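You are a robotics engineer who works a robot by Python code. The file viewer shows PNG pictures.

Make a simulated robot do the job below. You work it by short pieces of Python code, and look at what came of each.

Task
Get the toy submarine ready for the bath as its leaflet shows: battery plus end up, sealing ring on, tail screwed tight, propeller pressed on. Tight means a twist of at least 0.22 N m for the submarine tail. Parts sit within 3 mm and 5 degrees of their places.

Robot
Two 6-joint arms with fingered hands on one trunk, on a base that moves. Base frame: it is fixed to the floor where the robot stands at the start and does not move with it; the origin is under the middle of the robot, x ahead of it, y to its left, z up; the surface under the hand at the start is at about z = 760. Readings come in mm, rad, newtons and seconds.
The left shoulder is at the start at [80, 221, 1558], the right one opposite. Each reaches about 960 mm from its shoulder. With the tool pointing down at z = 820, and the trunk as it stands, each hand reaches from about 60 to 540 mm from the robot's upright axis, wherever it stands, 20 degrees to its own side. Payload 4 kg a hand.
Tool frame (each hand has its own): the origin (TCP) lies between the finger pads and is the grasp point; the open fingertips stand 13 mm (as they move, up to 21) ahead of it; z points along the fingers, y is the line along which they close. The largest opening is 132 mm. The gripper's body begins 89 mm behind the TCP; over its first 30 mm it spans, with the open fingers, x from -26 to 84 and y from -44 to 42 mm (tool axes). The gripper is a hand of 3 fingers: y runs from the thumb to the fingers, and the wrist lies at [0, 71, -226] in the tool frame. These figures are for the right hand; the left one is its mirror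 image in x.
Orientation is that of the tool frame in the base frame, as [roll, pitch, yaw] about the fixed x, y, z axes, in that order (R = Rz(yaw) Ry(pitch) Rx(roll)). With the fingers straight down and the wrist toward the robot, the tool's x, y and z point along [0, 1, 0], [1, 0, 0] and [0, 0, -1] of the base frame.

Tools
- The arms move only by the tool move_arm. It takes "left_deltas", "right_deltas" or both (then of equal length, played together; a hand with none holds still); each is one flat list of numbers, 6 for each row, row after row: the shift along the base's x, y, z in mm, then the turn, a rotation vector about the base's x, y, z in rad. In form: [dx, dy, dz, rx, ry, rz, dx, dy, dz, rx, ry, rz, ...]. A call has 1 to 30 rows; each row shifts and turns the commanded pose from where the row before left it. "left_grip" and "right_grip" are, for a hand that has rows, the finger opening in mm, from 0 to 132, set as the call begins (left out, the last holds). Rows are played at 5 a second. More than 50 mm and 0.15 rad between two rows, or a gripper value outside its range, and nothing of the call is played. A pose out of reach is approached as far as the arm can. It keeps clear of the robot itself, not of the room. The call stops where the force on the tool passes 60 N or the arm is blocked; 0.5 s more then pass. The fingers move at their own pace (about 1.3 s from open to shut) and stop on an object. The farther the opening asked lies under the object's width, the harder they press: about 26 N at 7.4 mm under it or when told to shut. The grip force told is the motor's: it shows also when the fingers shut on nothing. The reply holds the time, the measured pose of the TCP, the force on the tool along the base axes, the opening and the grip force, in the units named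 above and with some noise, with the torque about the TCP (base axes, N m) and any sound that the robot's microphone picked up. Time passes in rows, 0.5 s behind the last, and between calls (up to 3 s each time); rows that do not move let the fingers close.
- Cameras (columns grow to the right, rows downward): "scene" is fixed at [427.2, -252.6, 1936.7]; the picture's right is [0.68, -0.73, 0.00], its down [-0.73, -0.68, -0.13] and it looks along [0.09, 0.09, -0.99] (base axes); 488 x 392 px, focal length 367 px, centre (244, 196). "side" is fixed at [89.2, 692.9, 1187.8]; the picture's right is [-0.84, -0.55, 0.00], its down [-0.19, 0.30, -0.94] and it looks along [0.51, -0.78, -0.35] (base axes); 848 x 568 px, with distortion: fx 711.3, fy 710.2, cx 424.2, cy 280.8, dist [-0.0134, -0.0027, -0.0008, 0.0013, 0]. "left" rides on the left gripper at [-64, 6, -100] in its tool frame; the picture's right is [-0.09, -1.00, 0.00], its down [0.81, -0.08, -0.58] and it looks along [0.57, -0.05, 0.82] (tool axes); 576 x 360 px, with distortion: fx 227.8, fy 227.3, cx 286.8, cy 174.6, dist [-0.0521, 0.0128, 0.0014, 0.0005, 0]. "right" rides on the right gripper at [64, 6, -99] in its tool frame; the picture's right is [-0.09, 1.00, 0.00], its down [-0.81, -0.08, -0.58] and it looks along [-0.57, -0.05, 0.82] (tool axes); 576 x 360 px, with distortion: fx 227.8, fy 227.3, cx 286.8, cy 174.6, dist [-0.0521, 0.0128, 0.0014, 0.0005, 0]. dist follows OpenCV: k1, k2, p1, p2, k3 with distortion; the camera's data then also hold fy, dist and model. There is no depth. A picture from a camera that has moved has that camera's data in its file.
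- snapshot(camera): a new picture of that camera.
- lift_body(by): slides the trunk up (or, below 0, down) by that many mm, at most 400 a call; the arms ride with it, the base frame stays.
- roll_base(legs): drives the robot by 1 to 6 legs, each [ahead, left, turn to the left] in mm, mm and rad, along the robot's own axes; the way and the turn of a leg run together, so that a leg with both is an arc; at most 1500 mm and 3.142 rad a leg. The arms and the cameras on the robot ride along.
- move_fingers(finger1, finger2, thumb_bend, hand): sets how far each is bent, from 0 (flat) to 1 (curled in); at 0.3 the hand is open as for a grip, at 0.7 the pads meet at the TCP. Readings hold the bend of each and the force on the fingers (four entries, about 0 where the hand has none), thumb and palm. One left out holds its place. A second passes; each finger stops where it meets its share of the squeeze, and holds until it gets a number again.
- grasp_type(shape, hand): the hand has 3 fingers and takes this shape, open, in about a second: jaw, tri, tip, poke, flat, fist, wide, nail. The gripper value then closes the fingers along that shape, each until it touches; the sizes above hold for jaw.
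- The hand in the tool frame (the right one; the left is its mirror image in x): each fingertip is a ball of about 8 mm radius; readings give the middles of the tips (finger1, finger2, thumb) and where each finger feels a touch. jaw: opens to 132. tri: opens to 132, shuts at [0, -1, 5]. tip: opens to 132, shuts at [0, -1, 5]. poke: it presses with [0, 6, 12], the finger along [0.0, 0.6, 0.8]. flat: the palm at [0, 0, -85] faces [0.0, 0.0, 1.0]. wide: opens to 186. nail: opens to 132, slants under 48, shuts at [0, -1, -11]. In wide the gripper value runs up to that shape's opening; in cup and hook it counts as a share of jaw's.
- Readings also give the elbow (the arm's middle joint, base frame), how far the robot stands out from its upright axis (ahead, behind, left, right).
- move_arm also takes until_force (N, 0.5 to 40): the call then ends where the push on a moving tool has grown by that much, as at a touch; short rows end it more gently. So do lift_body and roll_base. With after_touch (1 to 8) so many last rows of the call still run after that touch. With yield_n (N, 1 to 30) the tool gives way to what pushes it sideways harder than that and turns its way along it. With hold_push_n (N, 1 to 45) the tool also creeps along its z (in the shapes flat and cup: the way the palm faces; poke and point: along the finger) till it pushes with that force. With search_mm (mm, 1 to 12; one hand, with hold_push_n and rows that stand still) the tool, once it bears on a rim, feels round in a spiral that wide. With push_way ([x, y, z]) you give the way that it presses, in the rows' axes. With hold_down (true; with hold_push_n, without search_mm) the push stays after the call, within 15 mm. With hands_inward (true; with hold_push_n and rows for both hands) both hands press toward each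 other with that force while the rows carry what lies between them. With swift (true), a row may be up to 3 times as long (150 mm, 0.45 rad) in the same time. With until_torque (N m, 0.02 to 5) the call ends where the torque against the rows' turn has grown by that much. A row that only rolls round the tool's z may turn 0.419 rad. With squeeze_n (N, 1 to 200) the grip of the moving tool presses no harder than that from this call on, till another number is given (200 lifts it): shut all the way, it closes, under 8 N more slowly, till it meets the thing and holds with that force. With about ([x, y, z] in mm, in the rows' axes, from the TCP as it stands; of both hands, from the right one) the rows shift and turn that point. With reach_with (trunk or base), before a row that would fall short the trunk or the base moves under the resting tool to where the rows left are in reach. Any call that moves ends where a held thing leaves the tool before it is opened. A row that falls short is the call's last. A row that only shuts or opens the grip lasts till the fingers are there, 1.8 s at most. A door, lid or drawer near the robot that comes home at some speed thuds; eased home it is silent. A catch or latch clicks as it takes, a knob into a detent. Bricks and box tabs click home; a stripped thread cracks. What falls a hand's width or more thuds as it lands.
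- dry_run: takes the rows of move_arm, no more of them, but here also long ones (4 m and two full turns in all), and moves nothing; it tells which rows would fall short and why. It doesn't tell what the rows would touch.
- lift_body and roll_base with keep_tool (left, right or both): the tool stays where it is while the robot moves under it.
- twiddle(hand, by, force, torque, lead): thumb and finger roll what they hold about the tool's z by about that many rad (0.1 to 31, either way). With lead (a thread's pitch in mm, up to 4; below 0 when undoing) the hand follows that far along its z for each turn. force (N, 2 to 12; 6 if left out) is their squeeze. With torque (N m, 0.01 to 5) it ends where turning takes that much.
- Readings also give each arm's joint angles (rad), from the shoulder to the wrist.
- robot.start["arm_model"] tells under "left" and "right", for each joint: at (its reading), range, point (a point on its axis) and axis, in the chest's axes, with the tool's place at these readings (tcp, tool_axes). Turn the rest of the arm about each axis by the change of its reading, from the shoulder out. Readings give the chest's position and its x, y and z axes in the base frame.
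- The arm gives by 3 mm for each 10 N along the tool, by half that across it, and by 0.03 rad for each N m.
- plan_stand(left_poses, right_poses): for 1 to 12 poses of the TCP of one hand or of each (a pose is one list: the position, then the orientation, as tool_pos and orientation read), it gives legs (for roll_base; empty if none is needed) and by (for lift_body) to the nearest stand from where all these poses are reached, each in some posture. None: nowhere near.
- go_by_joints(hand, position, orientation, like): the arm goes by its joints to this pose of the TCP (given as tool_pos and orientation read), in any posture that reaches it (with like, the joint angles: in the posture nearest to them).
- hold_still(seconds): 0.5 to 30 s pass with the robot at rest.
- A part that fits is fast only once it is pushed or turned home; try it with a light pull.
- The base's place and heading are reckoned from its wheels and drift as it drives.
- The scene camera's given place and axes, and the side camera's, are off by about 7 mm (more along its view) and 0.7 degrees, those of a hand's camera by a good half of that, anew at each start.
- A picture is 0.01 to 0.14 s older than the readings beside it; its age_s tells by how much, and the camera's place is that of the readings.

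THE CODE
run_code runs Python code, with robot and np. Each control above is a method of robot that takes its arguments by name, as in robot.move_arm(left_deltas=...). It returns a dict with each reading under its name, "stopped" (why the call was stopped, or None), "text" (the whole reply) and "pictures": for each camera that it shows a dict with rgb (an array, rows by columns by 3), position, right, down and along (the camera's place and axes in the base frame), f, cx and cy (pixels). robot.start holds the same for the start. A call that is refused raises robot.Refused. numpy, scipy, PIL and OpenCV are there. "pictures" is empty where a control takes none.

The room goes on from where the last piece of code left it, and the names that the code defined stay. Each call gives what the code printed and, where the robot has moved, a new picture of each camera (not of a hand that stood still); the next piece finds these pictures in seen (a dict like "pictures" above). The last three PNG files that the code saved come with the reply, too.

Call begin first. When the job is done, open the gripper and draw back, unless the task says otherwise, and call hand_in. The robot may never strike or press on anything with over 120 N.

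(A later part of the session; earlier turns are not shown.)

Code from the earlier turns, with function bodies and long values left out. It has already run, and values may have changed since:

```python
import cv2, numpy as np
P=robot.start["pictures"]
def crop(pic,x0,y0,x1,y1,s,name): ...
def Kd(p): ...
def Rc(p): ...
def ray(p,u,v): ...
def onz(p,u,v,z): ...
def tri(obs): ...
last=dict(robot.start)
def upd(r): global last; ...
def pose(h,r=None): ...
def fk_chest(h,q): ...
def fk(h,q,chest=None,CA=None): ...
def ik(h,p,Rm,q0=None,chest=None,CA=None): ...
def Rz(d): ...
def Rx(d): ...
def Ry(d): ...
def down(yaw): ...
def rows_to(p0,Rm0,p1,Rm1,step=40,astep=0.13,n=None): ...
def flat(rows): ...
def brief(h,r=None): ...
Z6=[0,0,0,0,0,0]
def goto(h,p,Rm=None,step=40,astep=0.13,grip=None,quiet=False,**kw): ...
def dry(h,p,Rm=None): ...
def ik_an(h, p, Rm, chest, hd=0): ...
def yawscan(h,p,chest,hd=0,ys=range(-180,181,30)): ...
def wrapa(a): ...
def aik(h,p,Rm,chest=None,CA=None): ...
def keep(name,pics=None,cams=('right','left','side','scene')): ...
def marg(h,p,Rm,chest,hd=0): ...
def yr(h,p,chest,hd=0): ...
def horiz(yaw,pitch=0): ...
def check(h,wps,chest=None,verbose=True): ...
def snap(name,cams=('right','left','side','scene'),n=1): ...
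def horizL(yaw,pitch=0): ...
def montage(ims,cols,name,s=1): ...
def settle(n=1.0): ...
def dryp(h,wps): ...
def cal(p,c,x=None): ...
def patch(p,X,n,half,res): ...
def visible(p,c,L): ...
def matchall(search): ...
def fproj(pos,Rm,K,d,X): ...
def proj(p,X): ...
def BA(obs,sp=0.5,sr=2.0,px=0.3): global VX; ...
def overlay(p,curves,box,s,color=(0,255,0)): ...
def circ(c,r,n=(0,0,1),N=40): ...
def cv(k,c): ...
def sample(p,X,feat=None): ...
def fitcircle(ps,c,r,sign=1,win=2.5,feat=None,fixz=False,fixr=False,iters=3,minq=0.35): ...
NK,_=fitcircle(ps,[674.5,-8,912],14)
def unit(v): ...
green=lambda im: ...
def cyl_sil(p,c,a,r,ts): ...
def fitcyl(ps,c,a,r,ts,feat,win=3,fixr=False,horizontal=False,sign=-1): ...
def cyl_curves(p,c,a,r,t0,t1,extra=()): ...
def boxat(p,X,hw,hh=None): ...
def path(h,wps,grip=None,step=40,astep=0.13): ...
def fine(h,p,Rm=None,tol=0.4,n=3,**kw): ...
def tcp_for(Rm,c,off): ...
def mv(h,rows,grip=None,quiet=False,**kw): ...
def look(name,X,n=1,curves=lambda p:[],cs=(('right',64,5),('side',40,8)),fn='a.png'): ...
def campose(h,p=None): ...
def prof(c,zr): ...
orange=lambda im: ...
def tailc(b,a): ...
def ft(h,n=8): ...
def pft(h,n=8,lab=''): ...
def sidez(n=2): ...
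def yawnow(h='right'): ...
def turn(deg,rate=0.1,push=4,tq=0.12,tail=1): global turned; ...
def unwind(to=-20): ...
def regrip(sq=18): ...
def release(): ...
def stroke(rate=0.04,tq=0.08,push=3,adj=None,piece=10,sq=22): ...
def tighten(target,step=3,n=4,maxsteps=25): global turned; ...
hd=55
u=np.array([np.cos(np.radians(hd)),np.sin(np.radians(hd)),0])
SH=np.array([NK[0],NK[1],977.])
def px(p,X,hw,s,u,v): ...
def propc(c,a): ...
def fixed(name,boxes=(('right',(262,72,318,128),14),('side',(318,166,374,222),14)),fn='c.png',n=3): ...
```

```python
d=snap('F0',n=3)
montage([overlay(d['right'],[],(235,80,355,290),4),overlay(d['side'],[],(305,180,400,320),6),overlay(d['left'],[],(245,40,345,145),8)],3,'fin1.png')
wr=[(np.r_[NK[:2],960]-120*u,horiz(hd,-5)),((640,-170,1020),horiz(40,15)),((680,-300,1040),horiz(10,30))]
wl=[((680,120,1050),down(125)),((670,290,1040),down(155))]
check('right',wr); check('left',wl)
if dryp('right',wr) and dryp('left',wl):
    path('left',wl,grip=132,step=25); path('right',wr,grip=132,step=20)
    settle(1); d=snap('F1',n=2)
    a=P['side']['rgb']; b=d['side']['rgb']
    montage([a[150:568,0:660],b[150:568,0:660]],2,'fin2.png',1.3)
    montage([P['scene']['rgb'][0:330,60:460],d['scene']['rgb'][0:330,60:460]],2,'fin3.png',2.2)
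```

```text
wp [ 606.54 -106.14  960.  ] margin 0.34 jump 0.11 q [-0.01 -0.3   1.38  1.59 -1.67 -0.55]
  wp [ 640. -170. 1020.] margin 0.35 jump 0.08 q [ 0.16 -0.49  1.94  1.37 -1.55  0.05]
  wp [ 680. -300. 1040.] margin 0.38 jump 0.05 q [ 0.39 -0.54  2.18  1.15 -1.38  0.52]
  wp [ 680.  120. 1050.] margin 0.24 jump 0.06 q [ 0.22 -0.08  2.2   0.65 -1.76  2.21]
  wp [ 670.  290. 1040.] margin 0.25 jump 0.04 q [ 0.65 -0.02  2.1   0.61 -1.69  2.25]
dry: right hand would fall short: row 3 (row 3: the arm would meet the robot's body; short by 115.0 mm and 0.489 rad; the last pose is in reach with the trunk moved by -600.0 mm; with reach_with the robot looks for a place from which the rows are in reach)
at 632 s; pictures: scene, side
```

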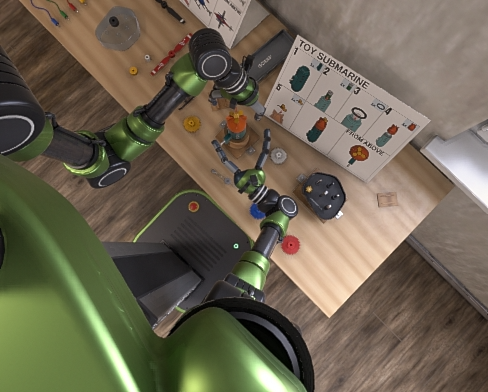

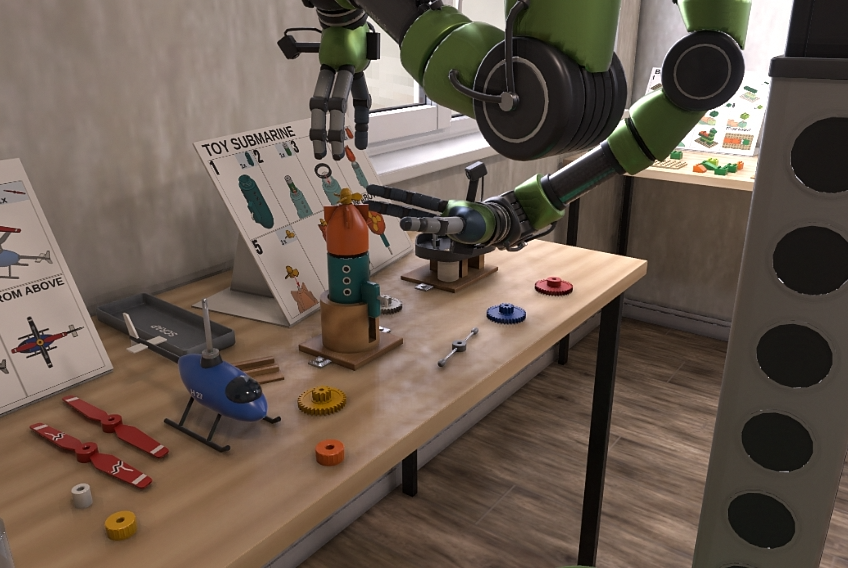

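View /workdir/runs/start0/fin1.png

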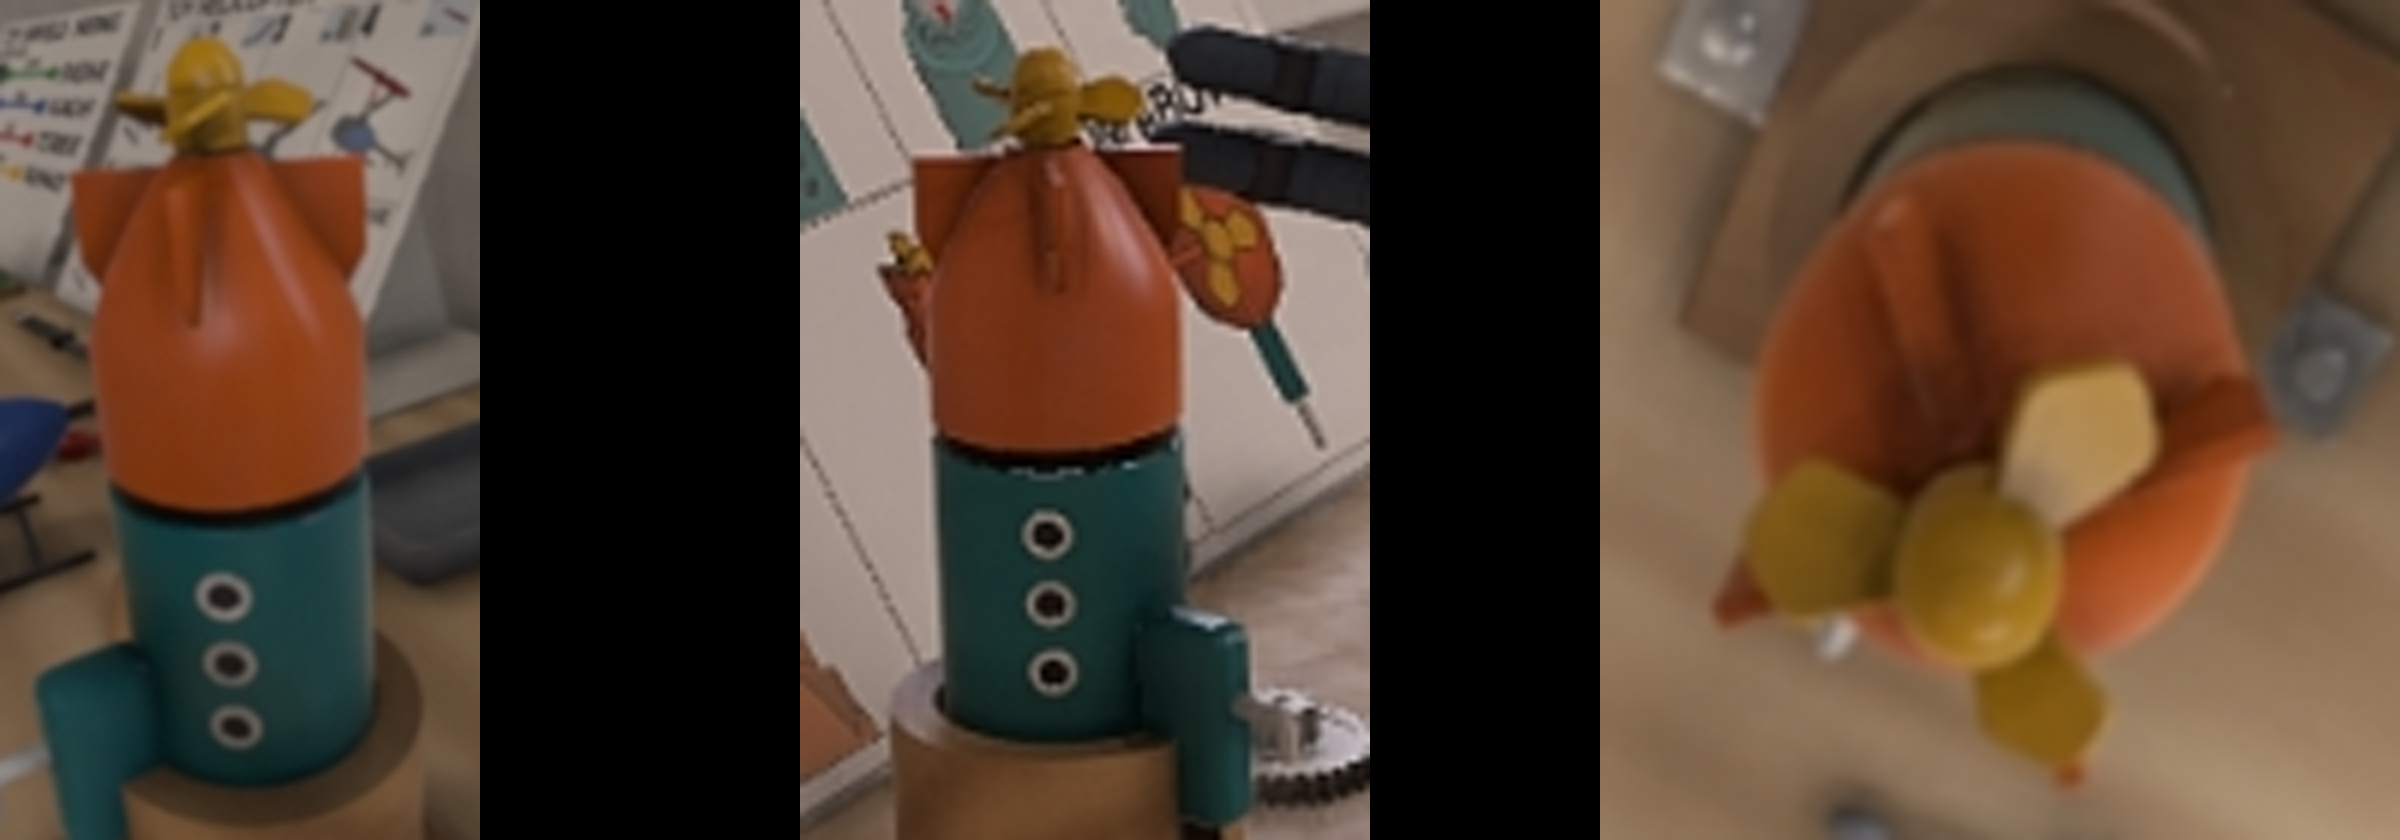

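```python
wr=[(np.r_[NK[:2],960]-120*u,horiz(hd,-5)),((670,-170,1010),horiz(40,15)),((740,-290,1040),horiz(15,35))]
check('right',wr)
if dryp('right',wr) and dryp('left',wl):
    path('left',wl,grip=132,step=25); path('right',wr,grip=132,step=20)
    settle(1); d=snap('F1',n=2)
    a=P['side']['rgb']; b=d['side']['rgb']
    montage([a[150:568,0:660],b[150:568,0:660]],2,'fin2.png',1.3)
    montage([P['scene']['rgb'][0:330,60:460],d['scene']['rgb'][0:330,60:460]],2,'fin3.png',2.2)
```

```text
wp [ 606.54 -106.14  960.  ] margin 0.34 jump 0.11 q [-0.01 -0.3   1.38  1.59 -1.67 -0.55]
  wp [ 670. -170. 1010.] margin 0.36 jump 0.08 q [ 0.14 -0.41  1.86  1.37 -1.53  0.06]
  wp [ 740. -290. 1040.] margin 0.48 jump 0.06 q [ 0.28 -0.32  2.09  1.08 -1.46  0.71]
dry: every row is in reach
dry: every row is in reach
left t 636.3 pos [ 668.7  293.1 1042.2] rpy [ 179.74    0.11 -114.94] F [-0.1, -0.3, -1.0] T [-0.01, -0.02, -0.01] w 131.9 gf 0.2 stop None
right t 642.1 pos [ 738.6 -291.  1040.4] rpy [-179.56  -55.18   15.07] F [-0.5, -0.7, -0.8] T [-0.02, 0.0, 0.01] w 131.0 gf 0.0 stop None
at 643 s; pictures: scene, right, left, side, fin2.png, fin3.png
```

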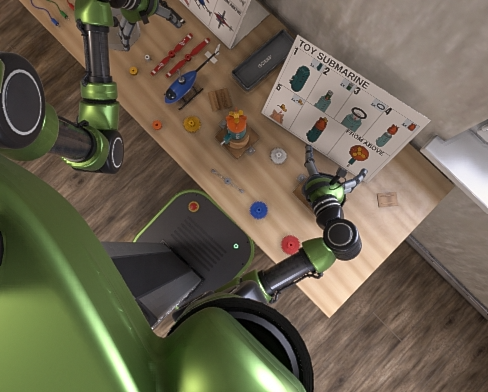

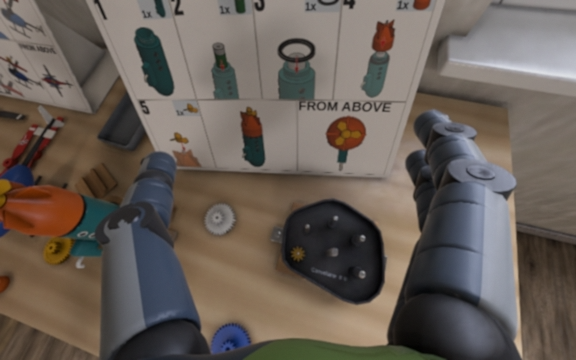

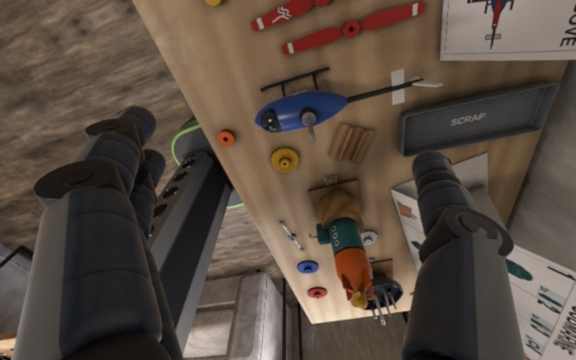

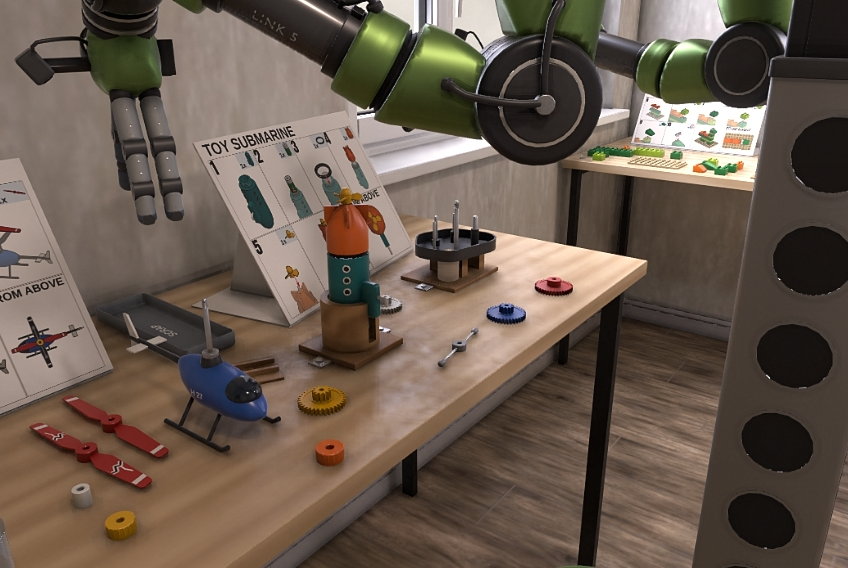

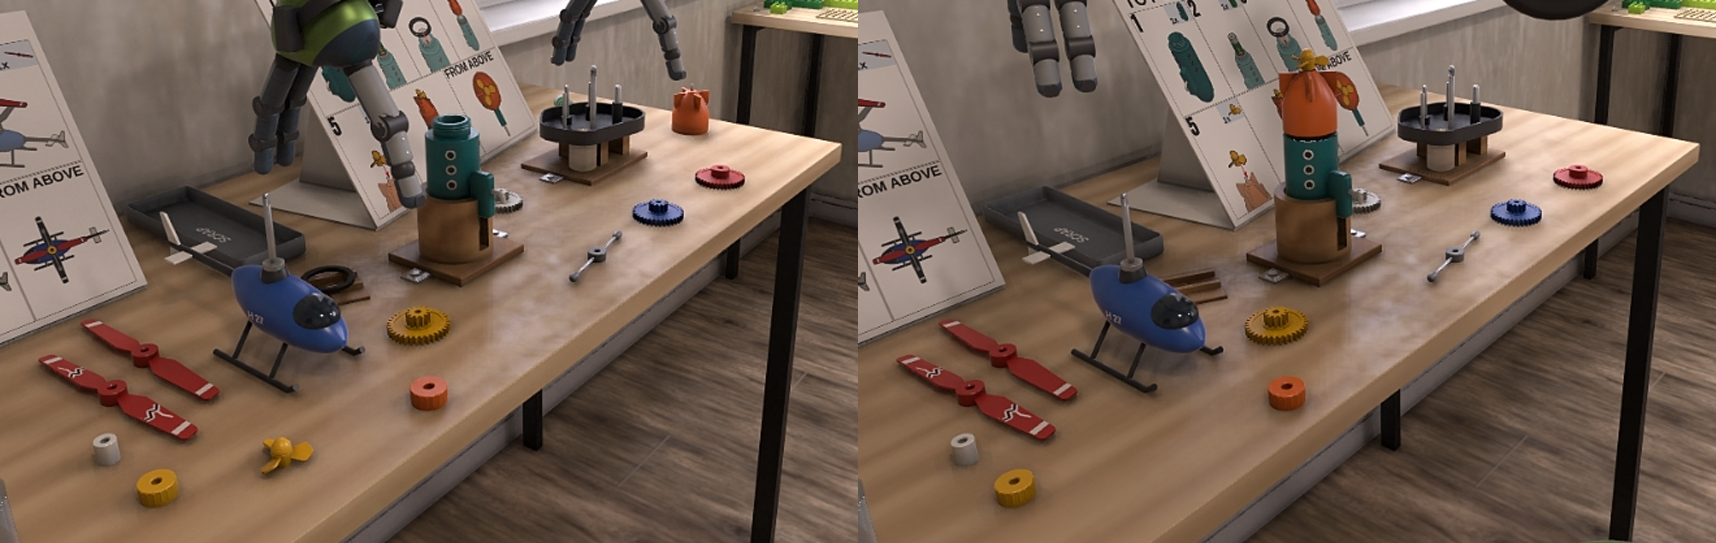

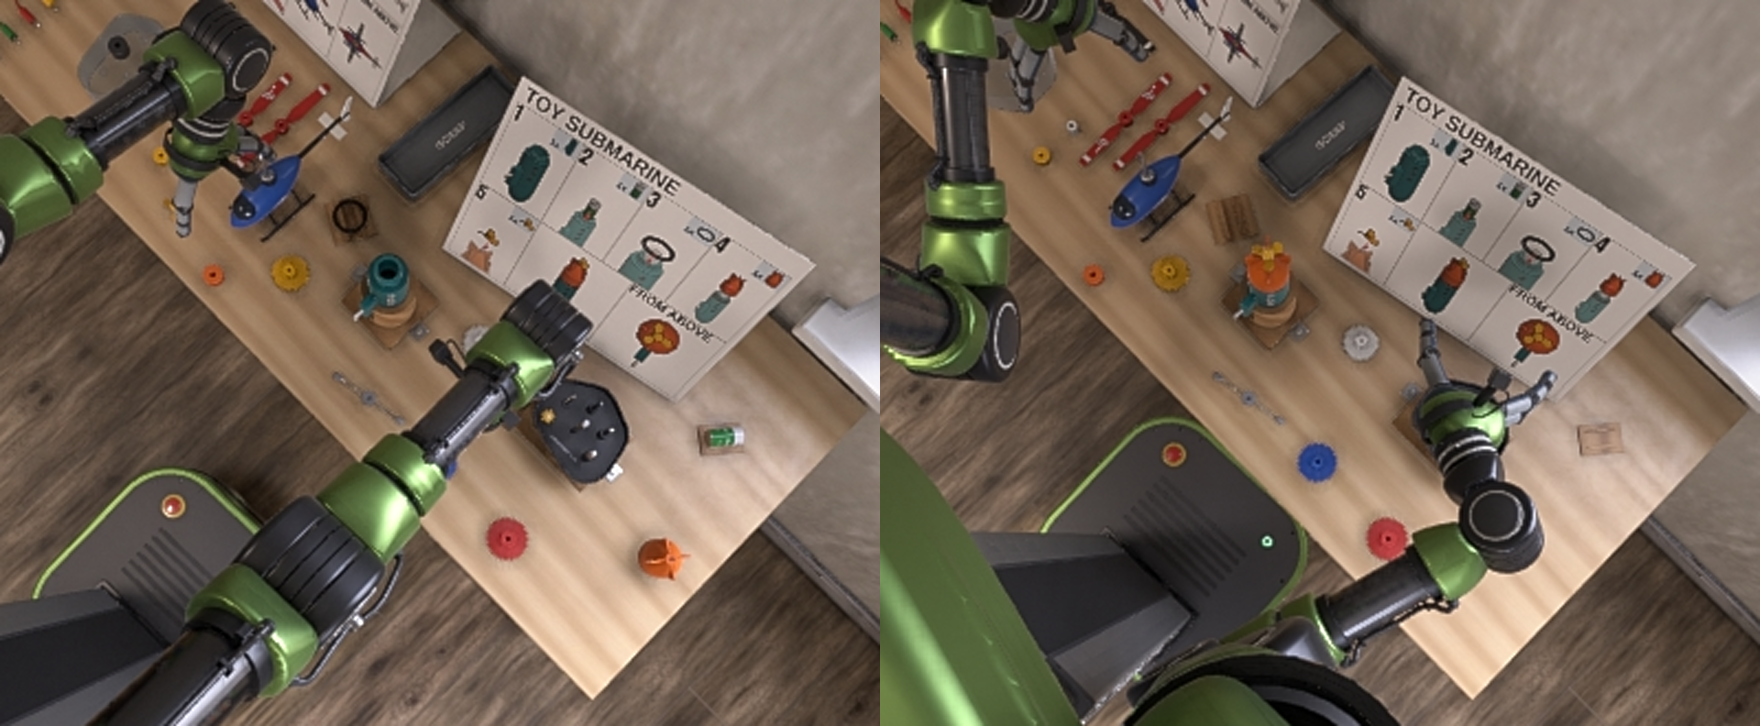

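Request:
hand_in()

```text
Handed in.
```

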